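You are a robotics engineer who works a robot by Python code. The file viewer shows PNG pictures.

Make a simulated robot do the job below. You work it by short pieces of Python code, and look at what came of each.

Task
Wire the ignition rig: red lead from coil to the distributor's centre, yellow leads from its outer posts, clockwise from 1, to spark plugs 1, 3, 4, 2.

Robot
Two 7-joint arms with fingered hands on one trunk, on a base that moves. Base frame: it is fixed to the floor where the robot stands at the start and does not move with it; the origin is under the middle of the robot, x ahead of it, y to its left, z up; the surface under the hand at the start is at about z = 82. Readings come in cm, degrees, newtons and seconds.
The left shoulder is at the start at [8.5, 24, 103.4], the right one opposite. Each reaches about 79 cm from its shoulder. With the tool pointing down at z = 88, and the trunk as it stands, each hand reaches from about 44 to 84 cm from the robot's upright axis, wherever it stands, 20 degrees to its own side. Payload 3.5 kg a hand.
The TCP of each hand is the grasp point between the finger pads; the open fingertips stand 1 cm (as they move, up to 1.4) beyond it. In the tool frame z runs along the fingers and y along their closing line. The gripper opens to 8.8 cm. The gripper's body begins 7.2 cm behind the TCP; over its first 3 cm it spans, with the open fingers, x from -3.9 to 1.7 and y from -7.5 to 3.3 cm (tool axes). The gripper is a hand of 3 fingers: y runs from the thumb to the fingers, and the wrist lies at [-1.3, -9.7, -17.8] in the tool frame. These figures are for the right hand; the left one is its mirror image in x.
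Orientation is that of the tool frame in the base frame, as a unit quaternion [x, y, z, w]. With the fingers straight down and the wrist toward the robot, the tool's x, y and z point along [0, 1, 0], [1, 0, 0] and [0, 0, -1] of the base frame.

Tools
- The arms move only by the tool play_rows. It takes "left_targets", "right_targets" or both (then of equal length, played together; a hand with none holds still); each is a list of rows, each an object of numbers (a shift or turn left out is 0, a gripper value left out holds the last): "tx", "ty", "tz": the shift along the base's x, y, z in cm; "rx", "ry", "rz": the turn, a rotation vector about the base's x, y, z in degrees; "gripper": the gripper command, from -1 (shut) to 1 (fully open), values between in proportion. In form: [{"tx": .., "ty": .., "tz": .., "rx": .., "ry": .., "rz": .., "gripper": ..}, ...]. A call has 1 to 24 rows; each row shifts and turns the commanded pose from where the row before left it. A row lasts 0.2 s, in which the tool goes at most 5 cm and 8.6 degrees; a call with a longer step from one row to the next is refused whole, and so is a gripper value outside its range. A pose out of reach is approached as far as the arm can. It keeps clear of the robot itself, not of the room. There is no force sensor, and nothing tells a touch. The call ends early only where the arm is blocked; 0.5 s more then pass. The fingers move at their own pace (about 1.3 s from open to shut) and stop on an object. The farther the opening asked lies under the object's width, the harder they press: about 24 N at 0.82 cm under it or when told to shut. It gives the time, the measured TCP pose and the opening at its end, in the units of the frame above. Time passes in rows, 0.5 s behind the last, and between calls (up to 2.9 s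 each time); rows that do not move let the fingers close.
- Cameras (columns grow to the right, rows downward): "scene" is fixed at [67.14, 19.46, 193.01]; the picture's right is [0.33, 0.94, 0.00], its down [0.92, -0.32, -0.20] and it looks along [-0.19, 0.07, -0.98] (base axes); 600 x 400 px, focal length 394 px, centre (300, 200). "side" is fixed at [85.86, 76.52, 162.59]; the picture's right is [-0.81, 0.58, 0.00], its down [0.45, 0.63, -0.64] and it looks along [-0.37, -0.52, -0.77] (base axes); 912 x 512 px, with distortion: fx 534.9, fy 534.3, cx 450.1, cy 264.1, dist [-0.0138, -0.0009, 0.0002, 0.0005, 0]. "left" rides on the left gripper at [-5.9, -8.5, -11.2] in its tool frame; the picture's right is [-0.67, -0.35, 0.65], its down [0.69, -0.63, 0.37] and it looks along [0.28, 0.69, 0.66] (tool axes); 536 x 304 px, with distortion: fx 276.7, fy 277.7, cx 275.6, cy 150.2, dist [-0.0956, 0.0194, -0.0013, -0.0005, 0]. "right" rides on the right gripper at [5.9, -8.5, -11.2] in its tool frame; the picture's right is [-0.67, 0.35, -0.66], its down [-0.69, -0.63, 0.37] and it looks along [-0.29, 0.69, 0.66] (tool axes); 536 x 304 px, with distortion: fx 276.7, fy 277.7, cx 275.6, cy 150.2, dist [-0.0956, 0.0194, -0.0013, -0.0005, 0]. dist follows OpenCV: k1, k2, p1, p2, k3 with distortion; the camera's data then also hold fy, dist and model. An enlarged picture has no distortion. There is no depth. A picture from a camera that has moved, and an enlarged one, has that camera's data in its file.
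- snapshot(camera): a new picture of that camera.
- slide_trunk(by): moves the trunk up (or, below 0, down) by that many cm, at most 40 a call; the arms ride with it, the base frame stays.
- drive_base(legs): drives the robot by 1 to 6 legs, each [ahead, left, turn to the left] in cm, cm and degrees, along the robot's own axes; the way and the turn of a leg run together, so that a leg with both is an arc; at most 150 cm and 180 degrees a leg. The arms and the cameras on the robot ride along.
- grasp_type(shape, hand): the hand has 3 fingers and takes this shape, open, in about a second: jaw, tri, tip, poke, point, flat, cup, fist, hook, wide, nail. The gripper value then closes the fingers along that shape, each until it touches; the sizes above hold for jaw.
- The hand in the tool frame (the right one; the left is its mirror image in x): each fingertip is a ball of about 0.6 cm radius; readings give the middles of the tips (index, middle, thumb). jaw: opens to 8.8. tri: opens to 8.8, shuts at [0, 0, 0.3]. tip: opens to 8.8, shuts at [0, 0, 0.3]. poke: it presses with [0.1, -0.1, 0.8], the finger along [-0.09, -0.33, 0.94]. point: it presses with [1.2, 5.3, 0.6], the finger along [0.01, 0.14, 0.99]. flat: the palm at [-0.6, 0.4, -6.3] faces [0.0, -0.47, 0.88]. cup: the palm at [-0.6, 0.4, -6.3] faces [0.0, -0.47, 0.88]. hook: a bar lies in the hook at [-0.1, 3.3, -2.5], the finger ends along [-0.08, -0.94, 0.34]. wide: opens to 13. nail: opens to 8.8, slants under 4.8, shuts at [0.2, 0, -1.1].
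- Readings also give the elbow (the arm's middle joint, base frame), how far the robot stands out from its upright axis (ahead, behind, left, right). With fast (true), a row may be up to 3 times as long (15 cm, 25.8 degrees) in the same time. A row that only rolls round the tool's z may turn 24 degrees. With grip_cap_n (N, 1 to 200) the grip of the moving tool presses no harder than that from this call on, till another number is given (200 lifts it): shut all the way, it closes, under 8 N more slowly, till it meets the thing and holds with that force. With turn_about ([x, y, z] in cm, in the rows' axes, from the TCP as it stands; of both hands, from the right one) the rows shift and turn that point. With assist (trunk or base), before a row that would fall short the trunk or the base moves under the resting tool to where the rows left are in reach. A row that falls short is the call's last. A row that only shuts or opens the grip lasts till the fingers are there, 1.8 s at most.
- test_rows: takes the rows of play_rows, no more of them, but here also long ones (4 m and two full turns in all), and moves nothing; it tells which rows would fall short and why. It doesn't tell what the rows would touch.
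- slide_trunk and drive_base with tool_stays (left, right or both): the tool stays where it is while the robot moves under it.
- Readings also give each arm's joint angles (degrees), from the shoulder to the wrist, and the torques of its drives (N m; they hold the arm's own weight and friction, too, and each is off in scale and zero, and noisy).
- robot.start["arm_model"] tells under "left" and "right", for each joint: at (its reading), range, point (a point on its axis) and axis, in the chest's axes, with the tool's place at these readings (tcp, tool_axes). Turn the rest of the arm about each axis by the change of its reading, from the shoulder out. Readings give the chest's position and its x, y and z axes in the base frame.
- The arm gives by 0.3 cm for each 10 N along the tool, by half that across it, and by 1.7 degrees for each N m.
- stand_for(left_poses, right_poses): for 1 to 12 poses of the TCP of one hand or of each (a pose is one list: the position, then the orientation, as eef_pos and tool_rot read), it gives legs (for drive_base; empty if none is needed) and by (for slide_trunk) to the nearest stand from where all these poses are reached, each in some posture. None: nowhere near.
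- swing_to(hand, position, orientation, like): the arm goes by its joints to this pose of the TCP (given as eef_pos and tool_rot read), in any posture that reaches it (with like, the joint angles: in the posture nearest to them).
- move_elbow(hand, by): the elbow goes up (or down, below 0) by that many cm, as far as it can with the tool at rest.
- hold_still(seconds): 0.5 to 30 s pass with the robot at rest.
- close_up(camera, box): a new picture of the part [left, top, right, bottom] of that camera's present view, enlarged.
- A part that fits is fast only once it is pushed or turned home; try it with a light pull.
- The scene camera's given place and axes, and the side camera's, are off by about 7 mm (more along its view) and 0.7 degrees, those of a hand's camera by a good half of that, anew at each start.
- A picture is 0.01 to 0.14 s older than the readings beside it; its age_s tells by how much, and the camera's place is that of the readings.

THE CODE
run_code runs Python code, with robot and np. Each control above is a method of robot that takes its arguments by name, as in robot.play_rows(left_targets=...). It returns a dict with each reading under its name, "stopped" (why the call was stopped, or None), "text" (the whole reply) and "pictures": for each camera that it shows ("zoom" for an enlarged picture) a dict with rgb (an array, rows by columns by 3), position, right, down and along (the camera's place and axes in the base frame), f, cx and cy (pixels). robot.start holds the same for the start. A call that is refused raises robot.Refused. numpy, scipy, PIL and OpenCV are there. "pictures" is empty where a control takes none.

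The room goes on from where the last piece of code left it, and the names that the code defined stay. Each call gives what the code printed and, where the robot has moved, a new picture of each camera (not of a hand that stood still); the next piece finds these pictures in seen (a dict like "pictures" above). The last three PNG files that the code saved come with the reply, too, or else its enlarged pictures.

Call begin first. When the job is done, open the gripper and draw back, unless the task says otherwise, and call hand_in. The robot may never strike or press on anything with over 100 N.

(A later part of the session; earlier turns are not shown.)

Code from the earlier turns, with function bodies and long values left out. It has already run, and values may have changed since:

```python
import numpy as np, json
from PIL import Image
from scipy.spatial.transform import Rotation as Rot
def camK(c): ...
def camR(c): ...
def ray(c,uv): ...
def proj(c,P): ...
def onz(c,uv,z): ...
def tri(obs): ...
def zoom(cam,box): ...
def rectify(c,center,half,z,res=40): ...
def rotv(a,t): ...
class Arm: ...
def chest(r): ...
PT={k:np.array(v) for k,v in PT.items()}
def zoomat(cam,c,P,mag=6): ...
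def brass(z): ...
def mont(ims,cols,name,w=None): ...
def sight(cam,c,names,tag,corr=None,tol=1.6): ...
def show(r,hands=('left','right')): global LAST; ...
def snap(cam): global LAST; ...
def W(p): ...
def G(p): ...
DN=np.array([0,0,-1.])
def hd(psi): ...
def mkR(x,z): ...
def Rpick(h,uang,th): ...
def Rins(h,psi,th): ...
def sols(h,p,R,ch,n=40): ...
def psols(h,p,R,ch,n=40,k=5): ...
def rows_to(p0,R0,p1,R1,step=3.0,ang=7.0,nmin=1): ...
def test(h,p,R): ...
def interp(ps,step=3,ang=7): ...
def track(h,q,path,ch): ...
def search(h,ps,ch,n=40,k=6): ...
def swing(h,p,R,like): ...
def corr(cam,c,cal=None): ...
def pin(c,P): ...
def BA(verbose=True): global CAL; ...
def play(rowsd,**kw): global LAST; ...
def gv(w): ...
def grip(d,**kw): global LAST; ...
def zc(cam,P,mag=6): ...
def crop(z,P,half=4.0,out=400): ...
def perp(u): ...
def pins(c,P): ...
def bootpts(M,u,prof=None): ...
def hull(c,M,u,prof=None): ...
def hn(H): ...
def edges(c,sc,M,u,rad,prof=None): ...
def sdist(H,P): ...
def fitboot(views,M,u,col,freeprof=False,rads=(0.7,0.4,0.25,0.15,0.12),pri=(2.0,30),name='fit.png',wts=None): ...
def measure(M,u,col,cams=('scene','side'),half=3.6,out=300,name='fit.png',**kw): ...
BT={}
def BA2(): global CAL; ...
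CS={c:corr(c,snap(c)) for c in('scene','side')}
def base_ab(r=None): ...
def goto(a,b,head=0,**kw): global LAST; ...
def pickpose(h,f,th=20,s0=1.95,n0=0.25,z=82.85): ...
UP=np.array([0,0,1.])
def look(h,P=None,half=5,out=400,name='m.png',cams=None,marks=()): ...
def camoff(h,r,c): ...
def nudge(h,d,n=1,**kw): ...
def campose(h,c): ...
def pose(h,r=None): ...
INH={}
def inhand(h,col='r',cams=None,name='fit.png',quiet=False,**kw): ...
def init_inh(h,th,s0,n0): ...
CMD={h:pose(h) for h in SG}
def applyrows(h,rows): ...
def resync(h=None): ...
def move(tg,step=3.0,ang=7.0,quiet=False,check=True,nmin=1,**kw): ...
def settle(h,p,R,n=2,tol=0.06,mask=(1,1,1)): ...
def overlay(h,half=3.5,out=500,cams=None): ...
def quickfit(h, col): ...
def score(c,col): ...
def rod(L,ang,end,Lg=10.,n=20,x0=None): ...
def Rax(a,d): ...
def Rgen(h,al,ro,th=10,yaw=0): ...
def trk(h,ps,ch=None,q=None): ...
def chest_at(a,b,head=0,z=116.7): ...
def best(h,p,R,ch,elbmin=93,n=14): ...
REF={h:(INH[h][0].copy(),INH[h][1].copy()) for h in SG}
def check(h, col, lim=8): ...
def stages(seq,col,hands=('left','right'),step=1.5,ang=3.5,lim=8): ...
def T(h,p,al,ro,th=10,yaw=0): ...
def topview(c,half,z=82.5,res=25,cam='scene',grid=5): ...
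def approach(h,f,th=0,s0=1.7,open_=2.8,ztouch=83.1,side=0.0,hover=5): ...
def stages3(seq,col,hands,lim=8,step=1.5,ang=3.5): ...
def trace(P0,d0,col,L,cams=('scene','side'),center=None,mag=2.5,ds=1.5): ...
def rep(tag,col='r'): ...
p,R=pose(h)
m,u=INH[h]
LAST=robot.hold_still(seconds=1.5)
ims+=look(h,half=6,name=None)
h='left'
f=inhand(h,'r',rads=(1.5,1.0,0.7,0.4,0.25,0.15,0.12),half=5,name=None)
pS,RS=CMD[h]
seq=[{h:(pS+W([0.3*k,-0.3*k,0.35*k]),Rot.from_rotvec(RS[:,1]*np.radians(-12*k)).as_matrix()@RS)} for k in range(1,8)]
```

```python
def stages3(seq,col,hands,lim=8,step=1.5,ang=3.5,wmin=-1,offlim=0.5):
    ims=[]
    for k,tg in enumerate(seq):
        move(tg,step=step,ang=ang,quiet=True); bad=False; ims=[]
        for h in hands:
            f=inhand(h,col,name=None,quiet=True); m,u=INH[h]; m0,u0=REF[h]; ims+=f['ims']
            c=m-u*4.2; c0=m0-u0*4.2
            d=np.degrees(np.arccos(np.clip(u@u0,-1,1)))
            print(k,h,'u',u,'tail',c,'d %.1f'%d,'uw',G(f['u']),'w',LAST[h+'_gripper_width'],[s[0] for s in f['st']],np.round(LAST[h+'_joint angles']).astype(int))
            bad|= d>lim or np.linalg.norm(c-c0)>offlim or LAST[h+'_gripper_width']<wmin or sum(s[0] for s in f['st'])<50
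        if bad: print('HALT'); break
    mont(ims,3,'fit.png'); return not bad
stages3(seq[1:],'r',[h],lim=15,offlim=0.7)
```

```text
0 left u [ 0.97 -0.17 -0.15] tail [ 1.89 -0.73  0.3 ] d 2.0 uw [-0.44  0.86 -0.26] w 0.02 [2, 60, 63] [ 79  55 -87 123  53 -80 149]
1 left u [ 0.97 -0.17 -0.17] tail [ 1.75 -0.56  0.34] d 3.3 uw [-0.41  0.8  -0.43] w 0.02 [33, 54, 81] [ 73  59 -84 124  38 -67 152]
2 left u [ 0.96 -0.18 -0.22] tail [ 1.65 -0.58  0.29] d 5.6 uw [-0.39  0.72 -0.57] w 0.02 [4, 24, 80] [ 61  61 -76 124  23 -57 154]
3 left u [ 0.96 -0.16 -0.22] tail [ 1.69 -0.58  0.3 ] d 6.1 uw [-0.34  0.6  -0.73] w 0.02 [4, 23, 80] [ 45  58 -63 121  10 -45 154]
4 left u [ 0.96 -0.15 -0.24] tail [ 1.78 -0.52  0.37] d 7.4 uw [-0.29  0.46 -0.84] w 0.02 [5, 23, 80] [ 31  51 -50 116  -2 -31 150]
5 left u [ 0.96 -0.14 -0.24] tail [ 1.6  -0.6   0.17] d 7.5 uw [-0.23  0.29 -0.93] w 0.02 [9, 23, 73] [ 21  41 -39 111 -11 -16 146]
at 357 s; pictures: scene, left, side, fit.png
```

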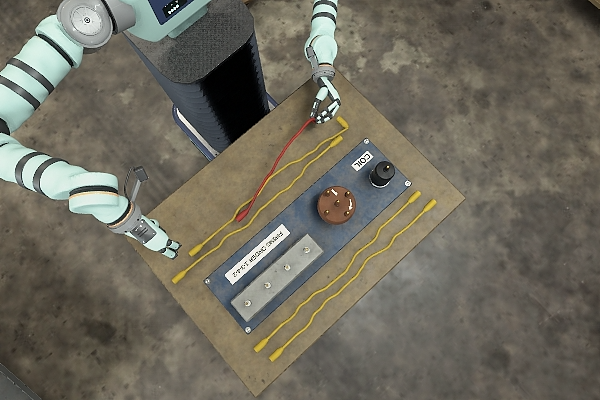

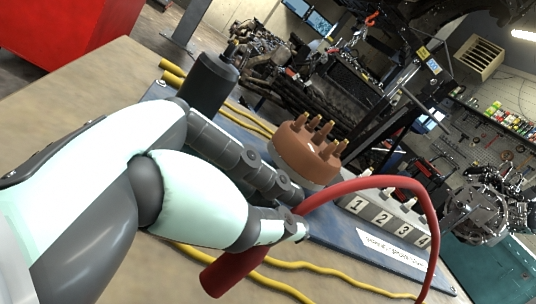

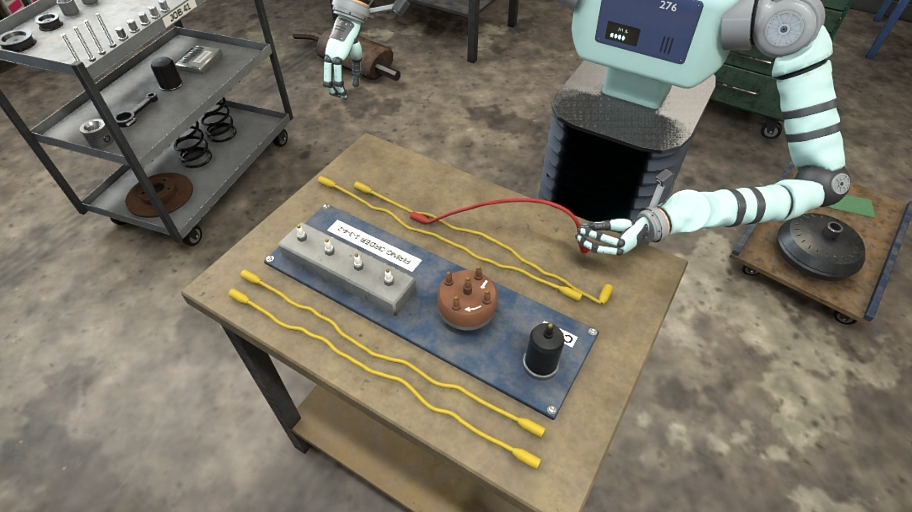

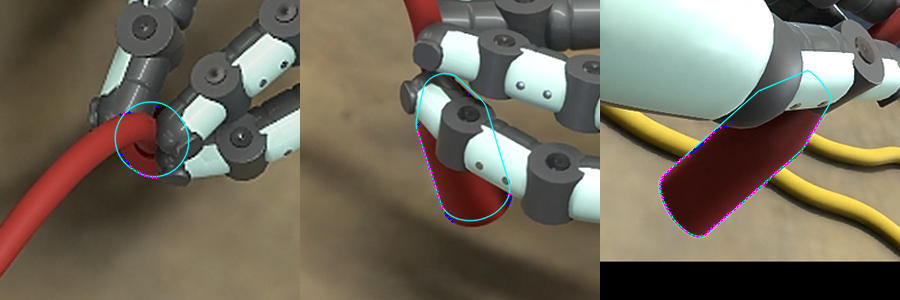

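```python
h='left'
print('elbow',G(LAST['left_elbow']))
RB=Rot.from_rotvec(RS[:,1]*np.radians(-10)).as_matrix()@RS
seq=[{h:(W([38,26,93]),Rot.from_rotvec(RS[:,1]*np.radians(-45)).as_matrix()@RS)},{h:(W([35,29,95]),RB)},{h:(W([31,34,97]),RB)},{h:(W([28,40,97]),RB)}]
stages3(seq,'r',[h],lim=15,offlim=0.8)
Image.fromarray(topview((42,8),(12,30),res=22)).save('m.png')
```

```text
elbow [ 5.15 58.03 93.7 ]
0 left u [ 0.97 -0.13 -0.19] tail [ 1.81 -0.76  0.19] d 5.5 uw [-0.35  0.76 -0.55] w 0.02 [15, 52, 58] [ 49  61 -59 129  35 -64 139]
1 left u [ 0.97 -0.18 -0.16] tail [ 1.73 -0.57  0.43] d 2.5 uw [-0.46  0.89 -0.01] w 0.02 [20, 70, 83] [  73   58  -69  132   77 -109  144]
2 left u [ 0.97 -0.18 -0.15] tail [ 1.74 -0.6   0.38] d 2.0 uw [-0.45  0.89 -0.02] w 0.02 [4, 73, 83] [  70   71  -66  144   78 -105  142]
TEST: left hand would fall short: row 2, 3, 4, 5 (row 2: joint 4, 6 at its end (1 is at the shoulder); short by 0.6 cm and 0.0 degrees; another posture of the arm reaches the last pose; with assist the robot looks for a place from which the rows are in reach)
left fingertips at the last pose, as now bent (base frame): [[11.3, 47.1, 96.9], [10.3, 48.3, 96.5], [9.6, 46.7, 96.6]]
Traceback (most recent call last):
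  File "code57", line 6, in <module>
    stages3(seq,'r',[h],lim=15,offlim=0.8)
    ~~~~~~~^^^^^^^^^^^^^^^^^^^^^^^^^^^^^^^
  File "code56", line 5, in stages3
    move(tg,step=step,ang=ang,quiet=True); bad=False; ims=[]
    ~~~~^^^^^^^^^^^^^^^^^^^^^^^^^^^^^^^^^
  File "code27", line 16, in move
    if 'every row is in reach' not in t['text']: print('TEST:',t['text']); raise RuntimeError('not in reach')
                                                                           ^^^^^^^^^^^^^^^^^^^^^^^^^^^^^^^^^^
RuntimeError: not in reach
at 365 s; pictures: scene, left, side, 1248_zoom.png, 1249_zoom.png, 1251_zoom.png
```

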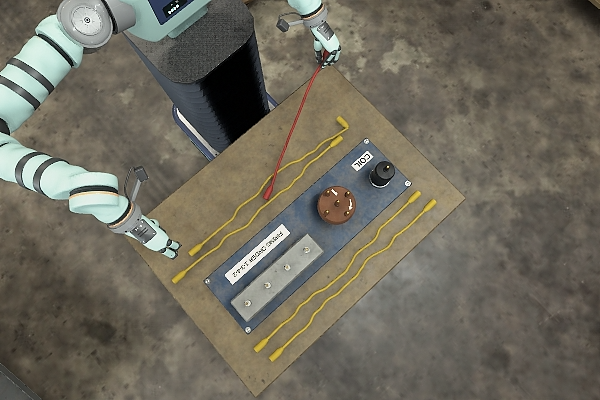

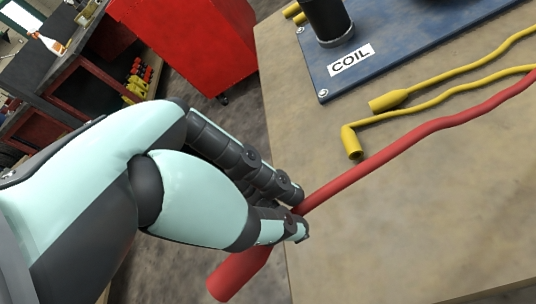

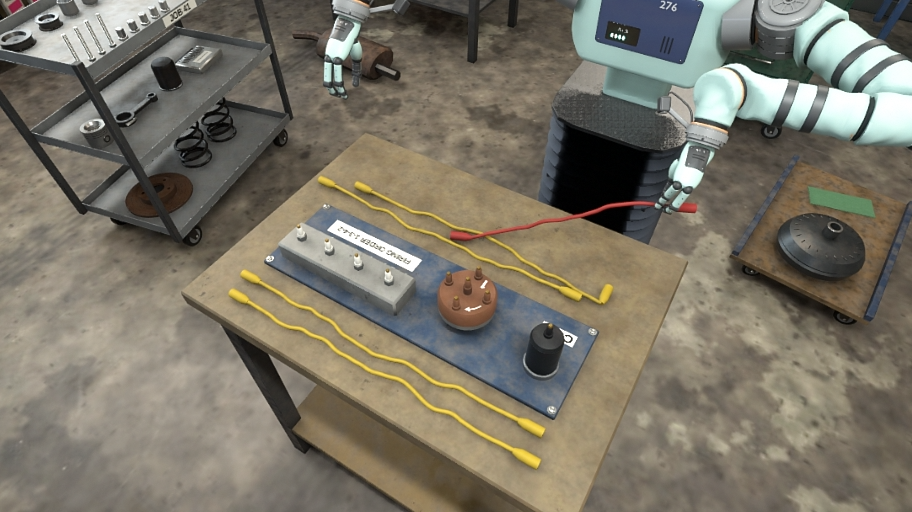

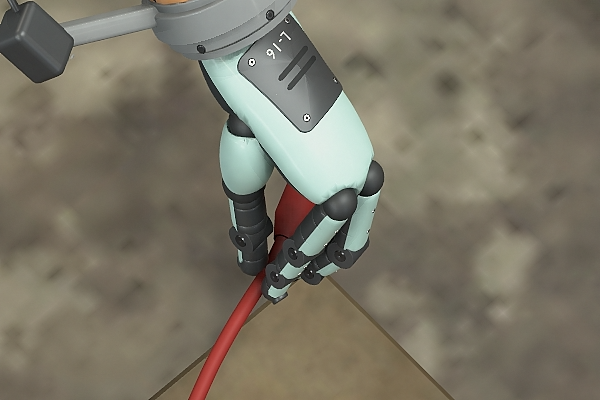

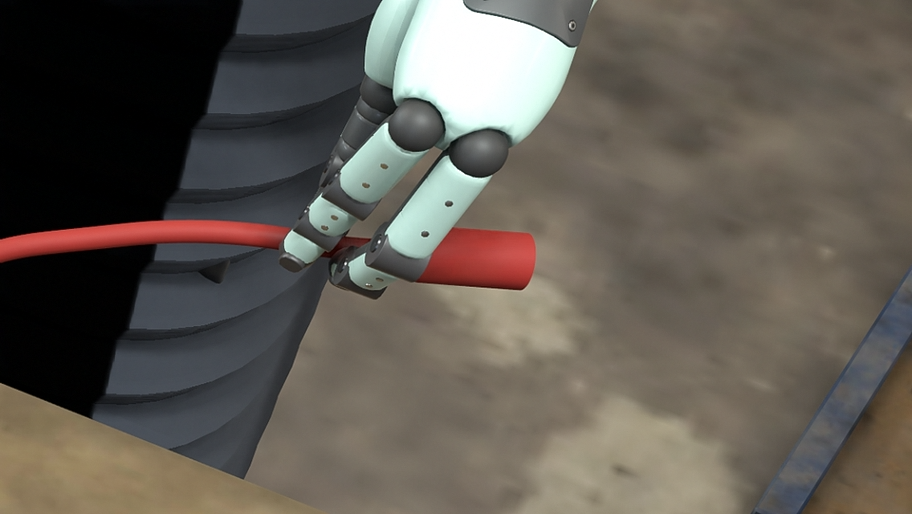

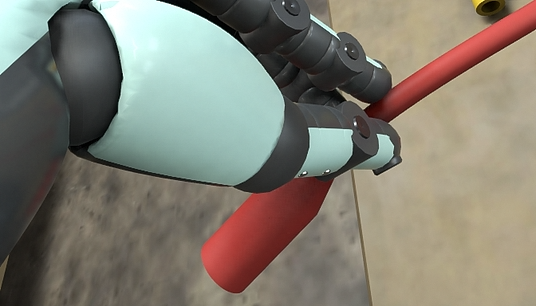

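```python
h='left'
RB2=Rax(UP,-8)@RB
seq=[{h:(W([31.5,41,95]),RB2)},{h:(W([31,48,92]),RB2)}]
stages3(seq,'r',[h],lim=15,offlim=0.8)
Image.fromarray(topview((40,22),(12,22),res=25)).save('m.png')
```

```text
0 left u [ 0.97 -0.18 -0.15] tail [ 1.85 -0.63  0.34] d 2.0 uw [-0.33  0.94 -0.02] w 0.02 [18, 79, 61] [ 58  88 -61 141  66 -76 113]
1 left u [ 0.97 -0.19 -0.15] tail [ 1.98 -0.58  0.47] d 1.9 uw [-0.34  0.94 -0.01] w 0.02 [28, 69, 55] [ 47  99 -62 136  55 -54 102]
at 369 s; pictures: scene, left, side, fit.png, m.png
```

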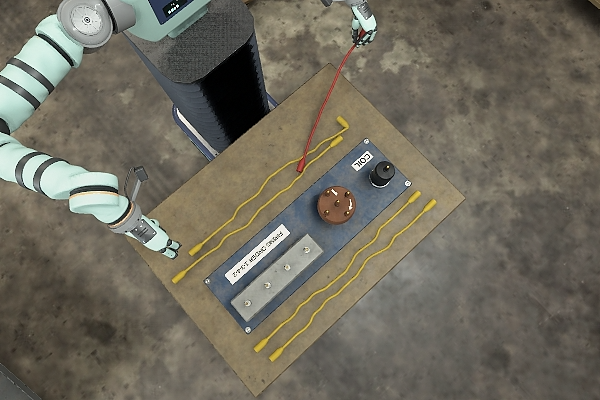

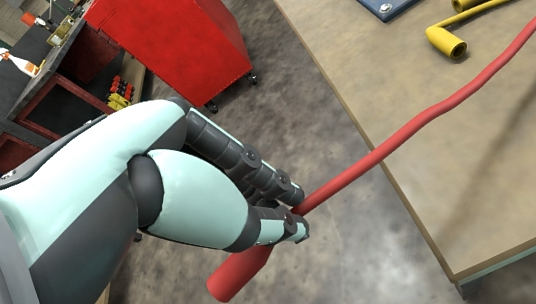

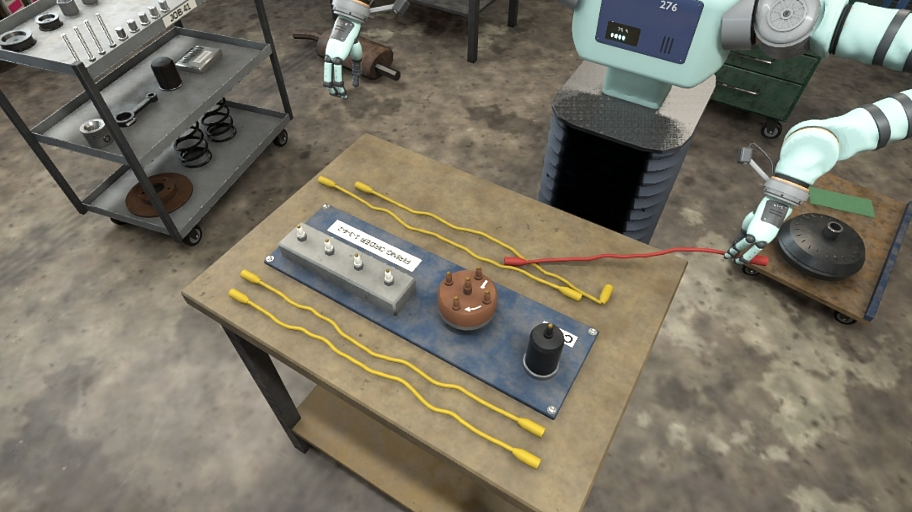

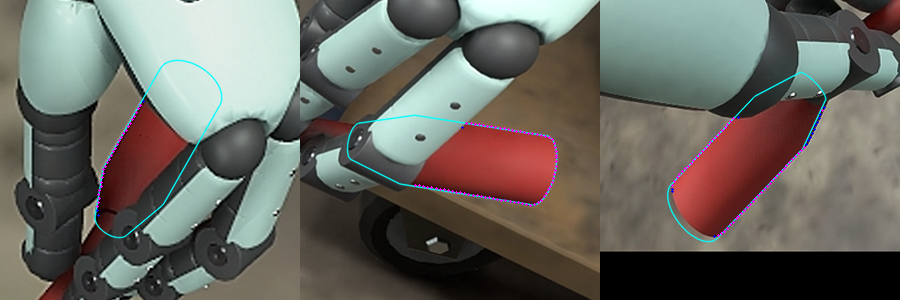

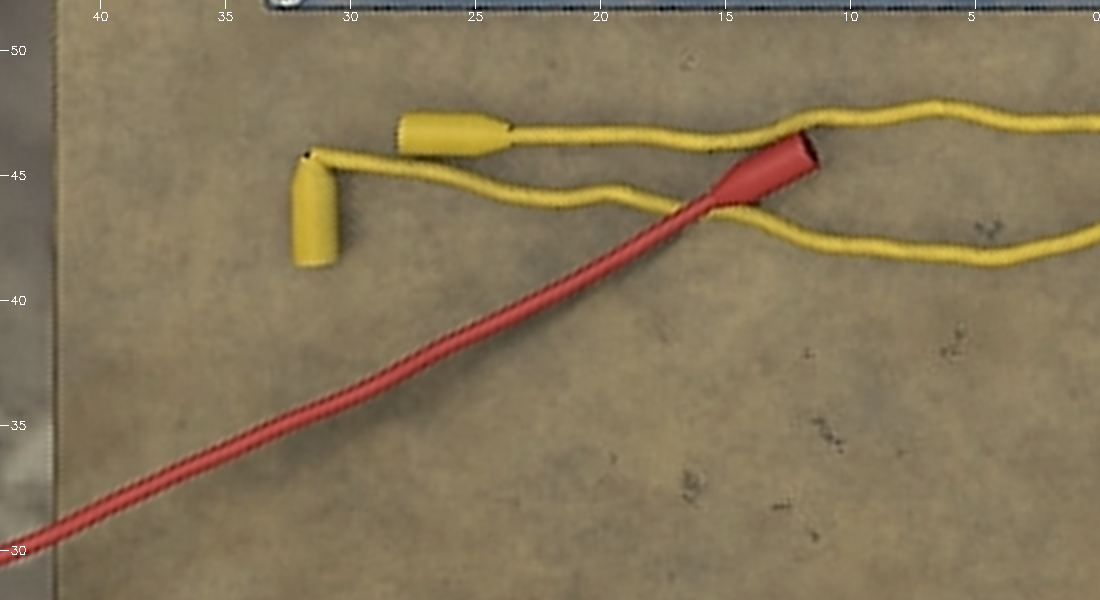

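```python
h='left'
seq=[{h:(W([35,42,102]),Rpick(h,100,0))},{h:(W([40,34,112]),Rpick(h,95,15))},{h:(W([43,27,120]),Rpick(h,90,30))},{h:(W([43,23,127]),Rpick(h,90,35))},{h:(W([42,22,134]),Rpick(h,90,35))}]
stages3(seq,'r',[h],lim=15,offlim=0.9)
```

```text
0 left u [ 0.97 -0.18 -0.15] tail [ 1.77 -0.6   0.44] d 2.1 uw [-0.34  0.93  0.15] w 0.02 [4, 92, 83] [ 73  84 -60 134  88 -95 110]
1 left u [ 0.97 -0.18 -0.16] tail [ 1.64 -0.57  0.4 ] d 2.3 uw [-0.26  0.88  0.41] w 0.02 [24, 110, 61] [ 101   61  -69  115  112 -123  114]
2 left u [ 0.97 -0.15 -0.18] tail [ 1.68 -0.77  0.34] d 4.4 uw [-0.15  0.75  0.65] w 0.02 [13, 108, 56] [ 118   43  -76   93  122 -137  108]
3 left u [ 0.97 -0.18 -0.18] tail [ 1.58 -0.69  0.38] d 3.4 uw [-0.18  0.69  0.7 ] w 0.02 [89, 111, 3] [ 130   34  -81   75  130 -141  101]
4 left u [ 0.97 -0.18 -0.19] tail [ 1.62 -0.81  0.11] d 3.9 uw [-0.18  0.68  0.71] w 0.02 [70, 0, 66] [ 139   30  -83   62  136 -143   93]
at 385 s; pictures: scene, left, side, fit.png
```

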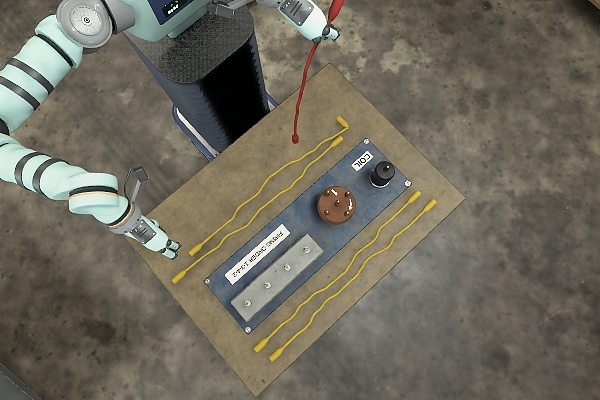

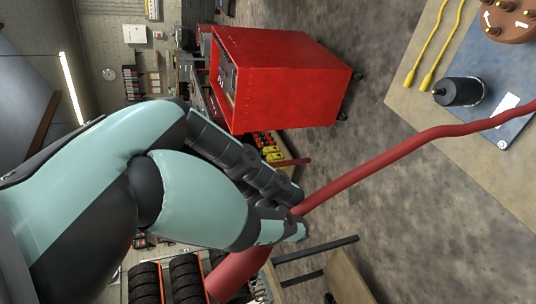

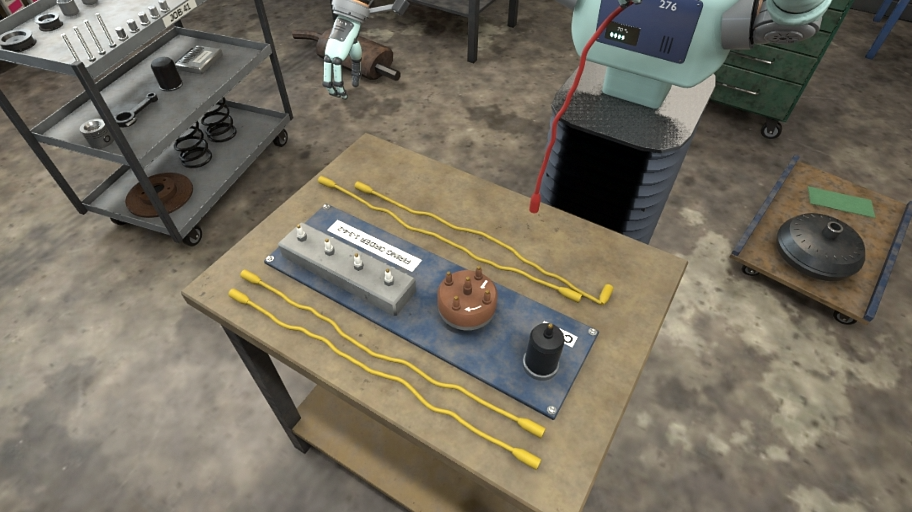

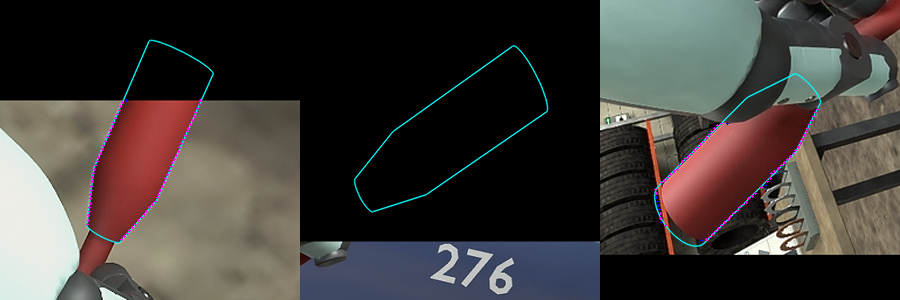

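```python
P,e=tri([(CS['scene'],(295,140)),(CS['side'],(534,209))]); print(G(P),e)
grip({'right':4.0})
move({'right':(W([44,-2,104]),Rins('right',55,10))},quiet=True)
M,u=P-0.5*UP,DN
for k in range(3):
    f=measure(M,u,'r',cams=('scene','side','right'),rads=(1.5,1.0,0.7,0.4,0.25,0.15,0.12),half=5); M,u=f['M'],f['u']; print(G(M),G(u),f['st'])
    LAST=robot.hold_still(seconds=0.8)
pts,ims=trace(M-4.2*u,-u,'r',9,center=M-5*u,mag=5); print(G(pts))
```

```text
[41.67 14.3  94.69] [0.08 0.08]
right w 3.7 [[0.66, 2.6, 0.34], [-0.68, 2.63, 0.38], [-0.02, -2.63, 0.33]]
[42.27 14.67 94.49] [ 0.01  0.   -1.  ] [(61, 69), (90, 90), (0, 0)]
[42.3  14.65 94.48] [ 0.01  0.   -1.  ] [(62, 69), (90, 90), (0, 0)]
[42.3  14.66 94.47] [ 0.01  0.   -1.  ] [(59, 69), (90, 90), (0, 0)]
[[ 42.27  14.65  98.67]
 [ 42.19  14.74 100.17]
 [ 42.13  14.72 101.67]
 [ 42.02  14.84 103.16]
 [ 41.89  15.   104.64]
 [ 41.82  15.14 106.14]
 [ 41.81  15.26 107.63]]
at 396 s; pictures: scene, right, side, fit.png
```

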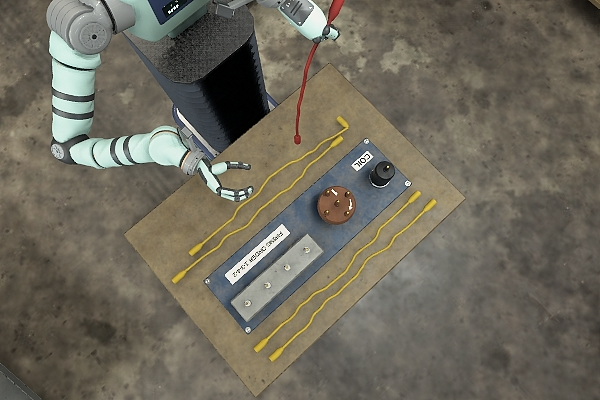

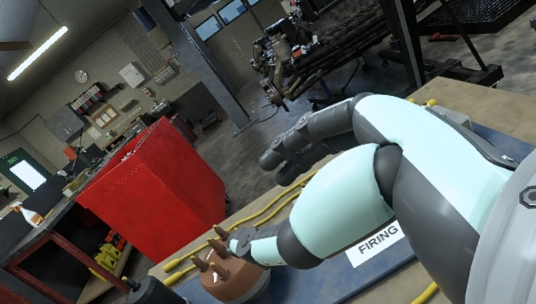

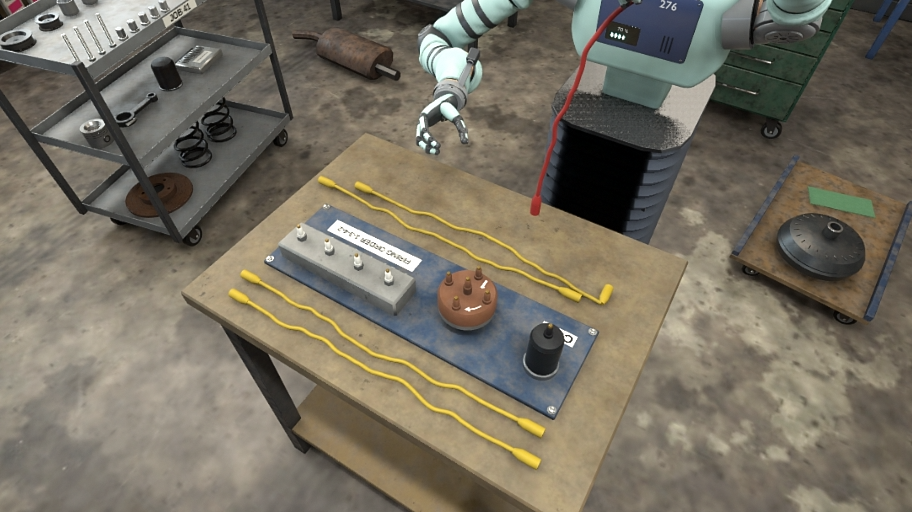

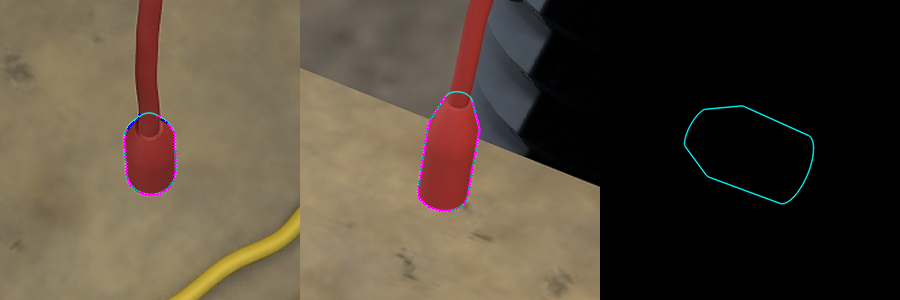

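```python
h='right'
Rg=Rins(h,55,10); Pc=W([42.2,14.72,100.2]); pg=Pc-0.5*Rg[:,2]
move({h:(pg-4*Rg[:,2],Rg)},step=2,quiet=True)
print(settle(h,pg-4*Rg[:,2],Rg))
move({h:(CMD[h][0]+4*Rg[:,2],CMD[h][1])},step=1,quiet=True)
print(settle(h,pg,Rg,n=3))
f=measure(M,u,'r',cams=('scene','side','right')); print(G(f['M']),G(f['u']),f['st'])
p,R=pose(h); INH[h]=(R.T@(f['M']-p),R.T@f['u']); print(INH[h],'cable at x=0',INH[h][0]-INH[h][1]*INH[h][0][0]/INH[h][1][0])
look(h,half=5)
```

```text
[0.05 0.03 0.12]
[ 0.09  0.02 -0.05]
[42.29 14.72 94.47] [ 0.  0. -1.] [(33, 40), (90, 90), (6, 8)]
(array([-5.59,  0.03,  1.47]), array([-0.98,  0.  ,  0.18])) cable at x=0 [0.   0.01 0.47]
at 403 s; pictures: scene, right, side, fit.png, m.png
```

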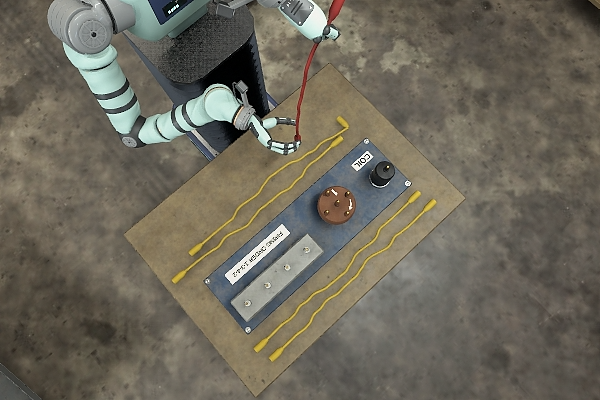

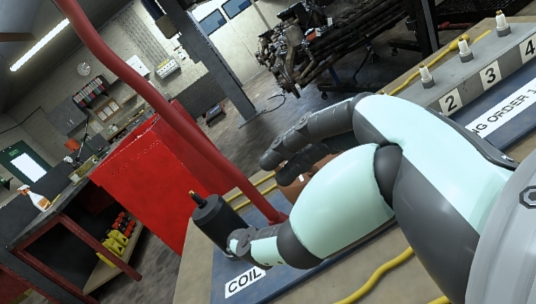

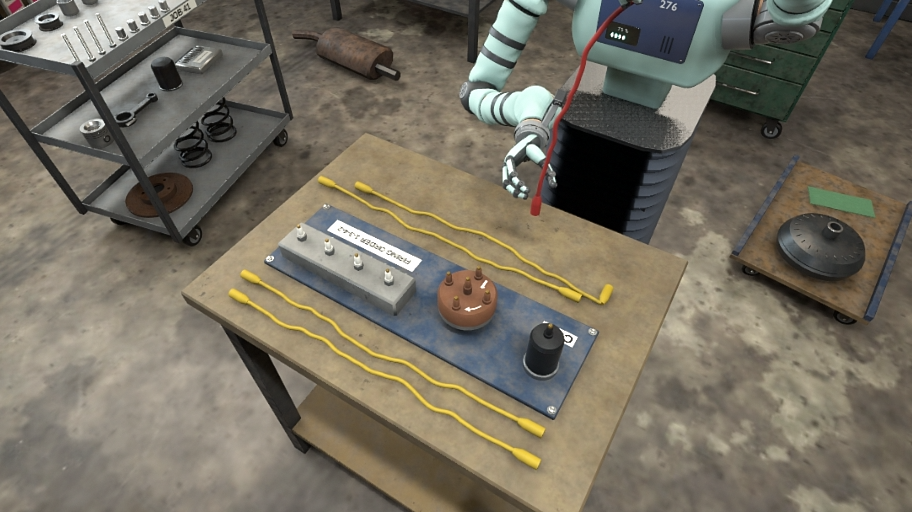

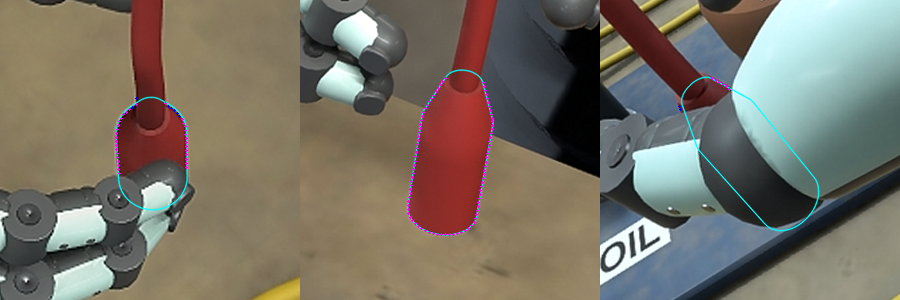

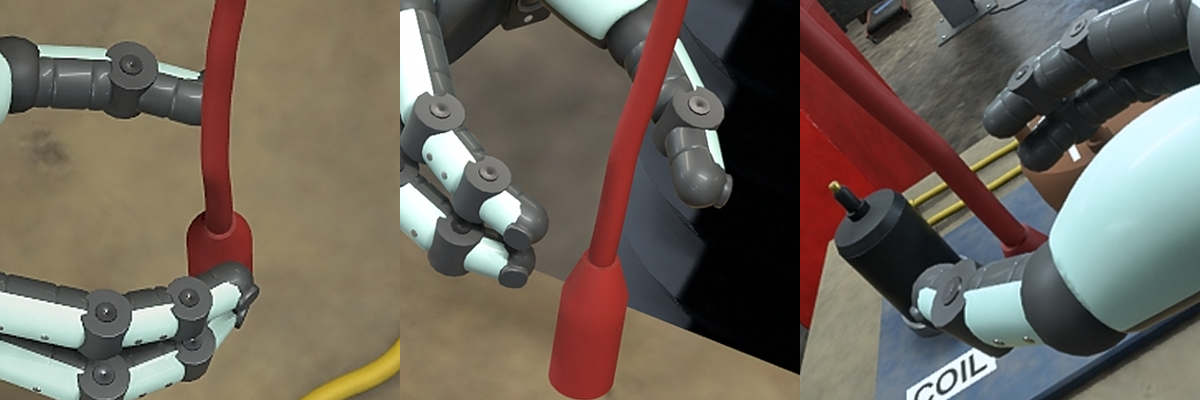

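```python
h='right'
grip({h:1.6},grip_cap_n=12); grip({h:0},grip_cap_n=12)
ims=inhand(h,name=None)['ims']
move({'left':(CMD['left'][0]+W([0,1,-1.5]),CMD['left'][1])},step=0.5,quiet=True)
ims+=inhand(h,name=None)['ims']; REF[h]=INH[h]
mont(ims,6,'fit.png'); look(h,half=5)
ch=chest_at(-3,20)
print(G(chest(LAST)[0]),base_ab())
trk('right',[(W([61,11.8,103]),Rins('right',55,10)),(W([61,11.8,97]),Rins('right',55,10))])
trk('left',[(W([58,24,132]),Rpick('left',90,20))])
```

```text
right w 1.47 [[0.72, 1.43, 0.28], [-0.7, 1.25, 0.26], [0.05, -1.45, 0.18]]
right w 0.01 [[0.96, 0.38, 0.44], [-0.76, 0.34, 0.54], [0.08, -1.18, 0.38]]
right mouth [42.23 15.37 94.61] u [-0.03  0.05 -1.  ] | in hand [-5.37 -0.39  1.95] [-0.98 -0.05  0.2 ] moved [ 0.22 -0.42  0.47] 3.1 deg [(17, 29), (88, 90), (10, 22)] w 0.01 [[0.96, 0.38, 0.44], [-0.76, 0.34, 0.54], [0.08, -1.18, 0.38]]
right mouth [42.39 15.39 94.74] u [-0.03  0.02 -1.  ] | in hand [-5.22 -0.27  2.03] [-0.98 -0.04  0.17] moved [0.16 0.13 0.08] 1.3 deg [(7, 31), (88, 88), (67, 79)] w 0.01 [[0.96, 0.5, 0.37], [-0.54, 0.52, 0.42], [0.19, -1.08, 0.35]]
[ -8.23  16.04 116.89] [-8.98 16.04  0.95]
   [ 61.  12. 103.] [ 51.  23. -30.  82.   8. -40. 136.] step 7 marg 21 elb [ 21. -14.  98.] wr [ 43.   3. 105.]
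   [61. 12. 97.] [ 46.  19. -29.  75.  -2. -30. 136.] step 5 marg 35 elb [ 19. -12.  96.] wr [43.  3. 99.]
  FAIL to [ 58.  24. 132.]
at 413 s; pictures: scene, right, left, side, fit.png, m.png
```

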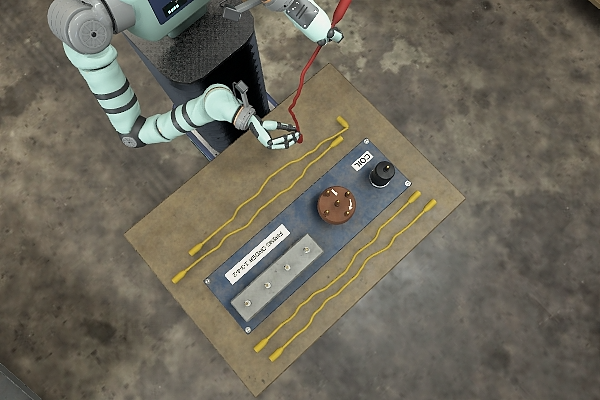

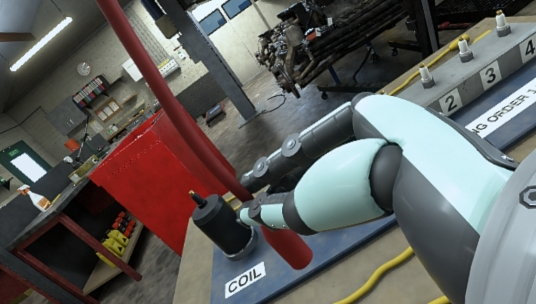

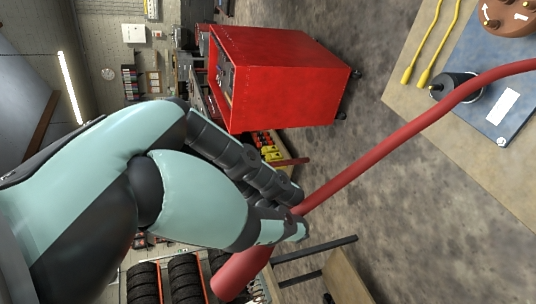

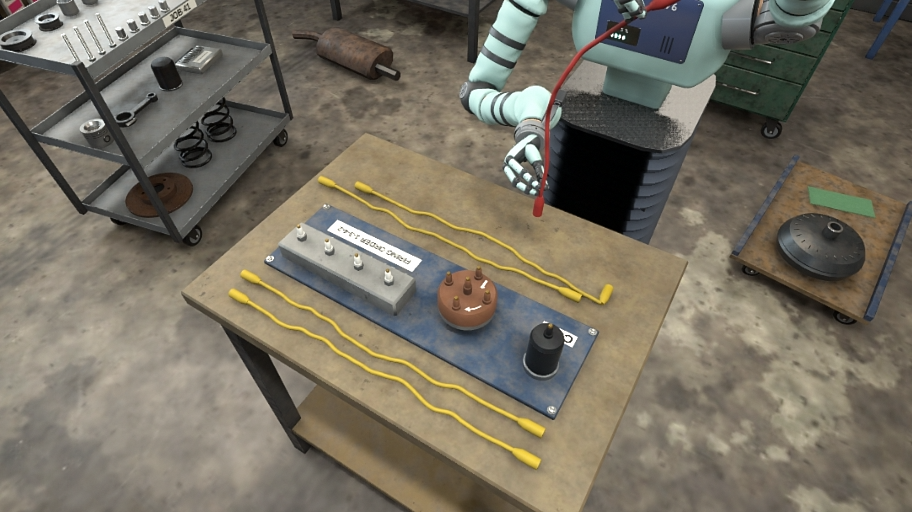

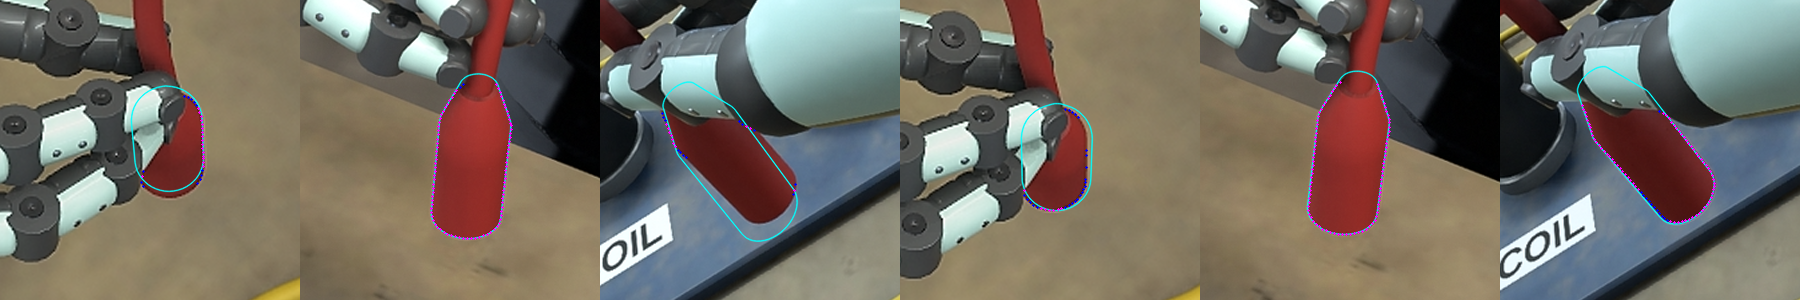

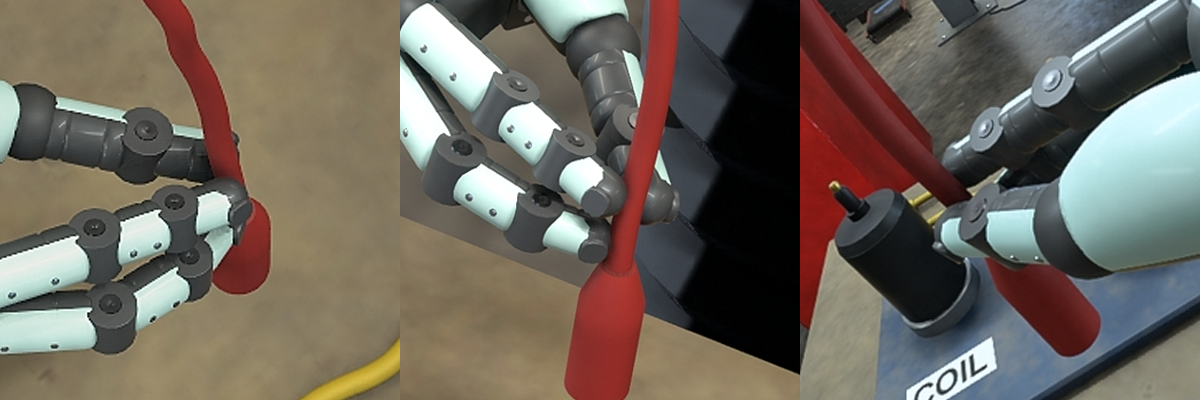

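```python
h='right'
move({'left':(CMD['left'][0]+W([0,-1,1.5]),CMD['left'][1])},step=0.5,quiet=True)
grip({h:3.0}); LAST=robot.hold_still(seconds=2)
f=measure(M,DN,'r',rads=(1.0,0.7,0.4,0.25,0.15,0.12)); print(G(f['M']),G(f['u']),f['st'])
Pc=f['M']-5.75*f['u']; pg=Pc-0.1*Rg[:,2]
print(settle(h,pg,Rg,n=3))
f=measure(f['M'],f['u'],'r'); p,R=pose(h); INH[h]=(R.T@(f['M']-p),R.T@f['u'])
def cab(h): m,u=INH[h]; return m-u*m[0]/u[0]
print('before',cab(h))
grip({h:1.4},grip_cap_n=12); grip({h:0},grip_cap_n=12); LAST=robot.hold_still(seconds=1)
ims=inhand(h,name=None)['ims']; print('after',cab(h))
mont(ims+look(h,half=3.6,out=300,name=None),6,'fit.png')
```

```text
right w 2.89 [[0.75, 2.11, 0.38], [-0.69, 2.11, 0.29], [0.03, -2.17, 0.25]]
[42.56 14.53 94.65] [-0.   -0.01 -1.  ] [(17, 30), (90, 90)]
[ 0.07  0.1  -0.08]
before [ 0.   -0.21 -0.11]
right w 1.51 [[0.69, 1.15, 0.42], [-0.72, 1.23, 0.32], [0.03, -1.18, 0.21]]
right w 0.0 [[0.91, 0.19, 0.28], [-0.78, 0.34, 0.5], [-0.08, -1.28, 0.29]]
right mouth [42.47 15.03 94.62] u [-0.01 -0.02 -1.  ] | in hand [-5.59 -0.35  1.28] [-0.99  0.    0.15] moved [ 0.23 -0.15  0.33] 1.5 deg [(3, 7), (81, 82), (58, 64)] w 0.0 [[0.86, 0.41, 0.42], [-0.62, 0.47, 0.52], [0.03, -1.03, 0.3]]
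after [ 0.   -0.36  0.42]
at 427 s; pictures: scene, right, left, side, fit.png
```

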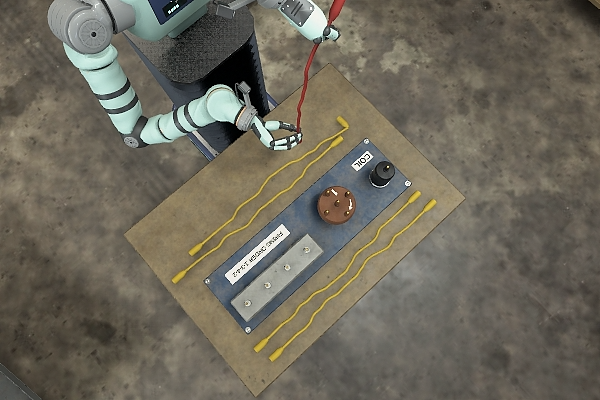

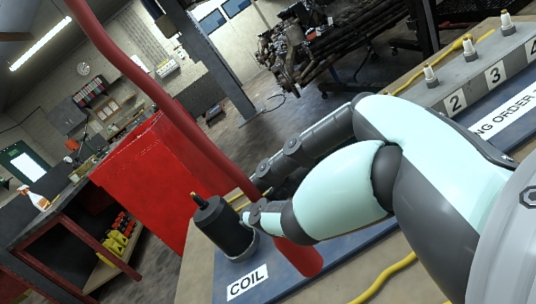

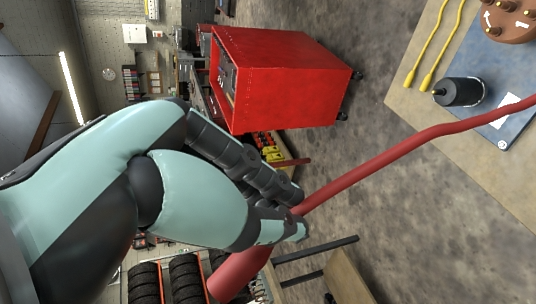

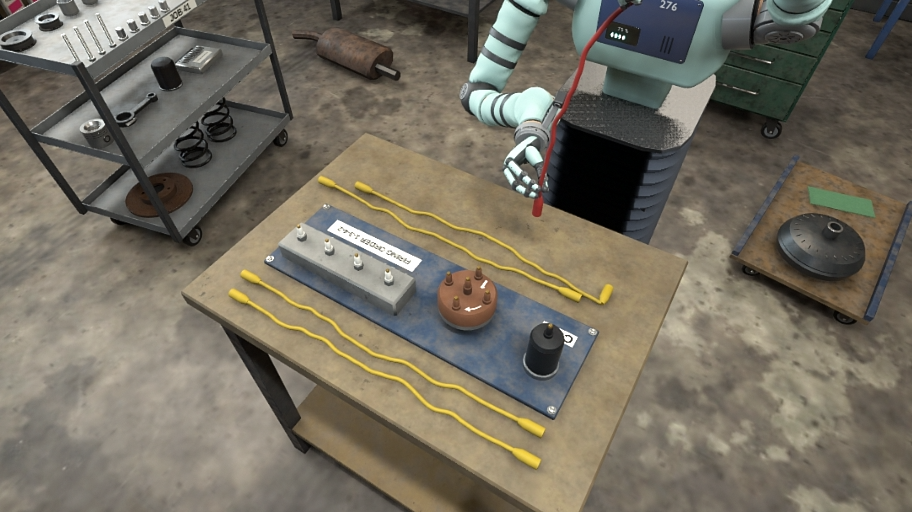

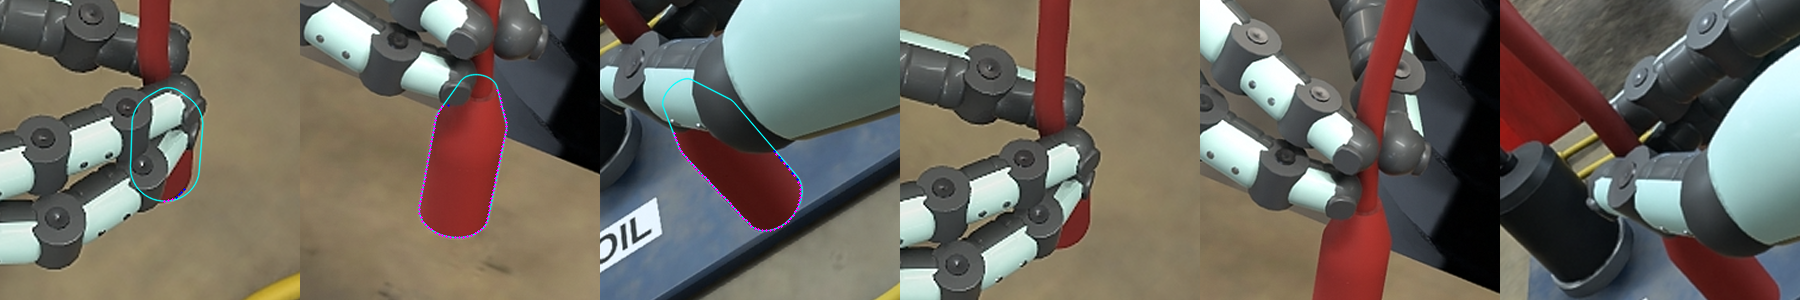

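```python
def Rvert(h,psi,u=None):
    u=INH[h][1] if u is None else u
    z=np.array([0,0,1.]); e=z-u*(z@u); e/=np.linalg.norm(e); A=np.array([u,e,np.cross(u,e)]).T
    g=hd(psi); B=np.array([DN,g,np.cross(DN,g)]).T; return B@A.T
def at(h,Mw,psi):
    R=Rvert(h,psi); return (np.array(Mw)-R@INH[h][0],R)
REF['right']=INH['right']; INH['left']=(np.array([5.85,-1.35,-0.25]),np.array([0.97,-0.18,-0.16])/np.linalg.norm([0.97,-0.18,-0.16])); REF['left']=INH['left']
seq=[{'left':(W([46,31,126]),Rpick('left',90,0)),'right':(W([48,13,102]),Rins('right',55,10))},
     {'left':T('left',[52,37,116],45,15,0),'right':(W([53,12,103]),Rins('right',55,10))},
     {'left':T('left',[57,36,109],75,25,0),'right':(W([57,12,104]),Rins('right',55,10))},
     {'left':at('left',PT['coil']+W([-2,4,6]),-55),'right':(W([59,11,105]),Rins('right',55,10))}]
trk('left',[s['left'] for s in seq]+[at('left',PT['coil']-2*UP,-55)])
stages3(seq,'r',['left','right'],lim=15,offlim=0.9)
```

```text
[ 46.  31. 126.] [ 114.   58.  -66.   86.  119. -109.   88.] step 5 marg 22 elb [ 20.  53. 132.] wr [ 36.  32. 144.]
   [ 52.  37. 116.] [ 72.  74. -47.  99.  90. -46.  81.] step 9 marg 44 elb [ 15.  64. 119.] wr [ 38.  48. 125.]
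   [ 57.  36. 109.] [ 51.  57. -35.  92.  54. -20. 103.] step 8 marg 44 elb [ 16.  61. 107.] wr [ 41.  48. 111.]
   [ 61.  32. 107.] [ 42.  22. -12.  77.  20.  -3.  98.] step 10 marg 44 elb [16. 48. 95.] wr [ 43.  41. 101.]
   [63. 28. 99.] [ 46.  14. -15.  56.  13.  16.  90.] step 6 marg 36 elb [18. 43. 96.] wr [45. 37. 93.]
0 left u [ 0.99 -0.1  -0.05] tail [ 1.65 -0.66  0.37] d 8.0 uw [-0.1   0.99  0.05] w 0.02 [0, 109, 80] [ 114   57  -64   86  120 -112   90]
0 right u [-0.99  0.01  0.13] tail [-1.54 -0.28  0.65] d 1.1 uw [-0.02 -0.03 -1.  ] w 0.0 [3, 81, 24] [ 33  23 -31 114   5 -59 142]
1 left u [ 0.96 -0.16 -0.21] tail [ 1.91 -0.64  0.43] d 3.1 uw [-0.21  0.8  -0.57] w 0.02 [8, 46, 81] [ 71  73 -44  99  90 -49  82]
1 right u [-0.98 -0.02  0.17] tail [-1.48 -0.3   0.55] d 1.7 uw [-0.02  0.01 -1.  ] w 0.0 [1, 80, 47] [ 40  25 -30 104   8 -53 141]
2 left u [ 0.96 -0.11 -0.25] tail [ 1.55 -0.61  0.14] d 6.3 uw [-0.21  0.42 -0.88] w 0.02 [16, 29, 73] [ 50  56 -33  92  57 -23 100]
2 right u [-0.98 -0.03  0.18] tail [-1.57 -0.42  0.6 ] d 2.4 uw [-0.02  0.02 -1.  ] w 0.0 [5, 73, 19] [ 46  26 -30  94  10 -48 140]
3 left u [ 0.96 -0.05 -0.26] tail [ 1.59 -0.56  0.23] d 9.3 uw [ 0.04  0.16 -0.99] w 0.02 [49, 75, 20] [ 42  22 -12  78  24  -5  94]
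3 right u [-0.97 -0.04  0.25] tail [-1.54 -0.25  0.36] d 6.1 uw [ 0.01  0.09 -1.  ] w 0.0 [9, 34, 36] [ 49  27 -30  90  13 -46 139]
at 446 s; pictures: scene, right, left, side, fit.png
```

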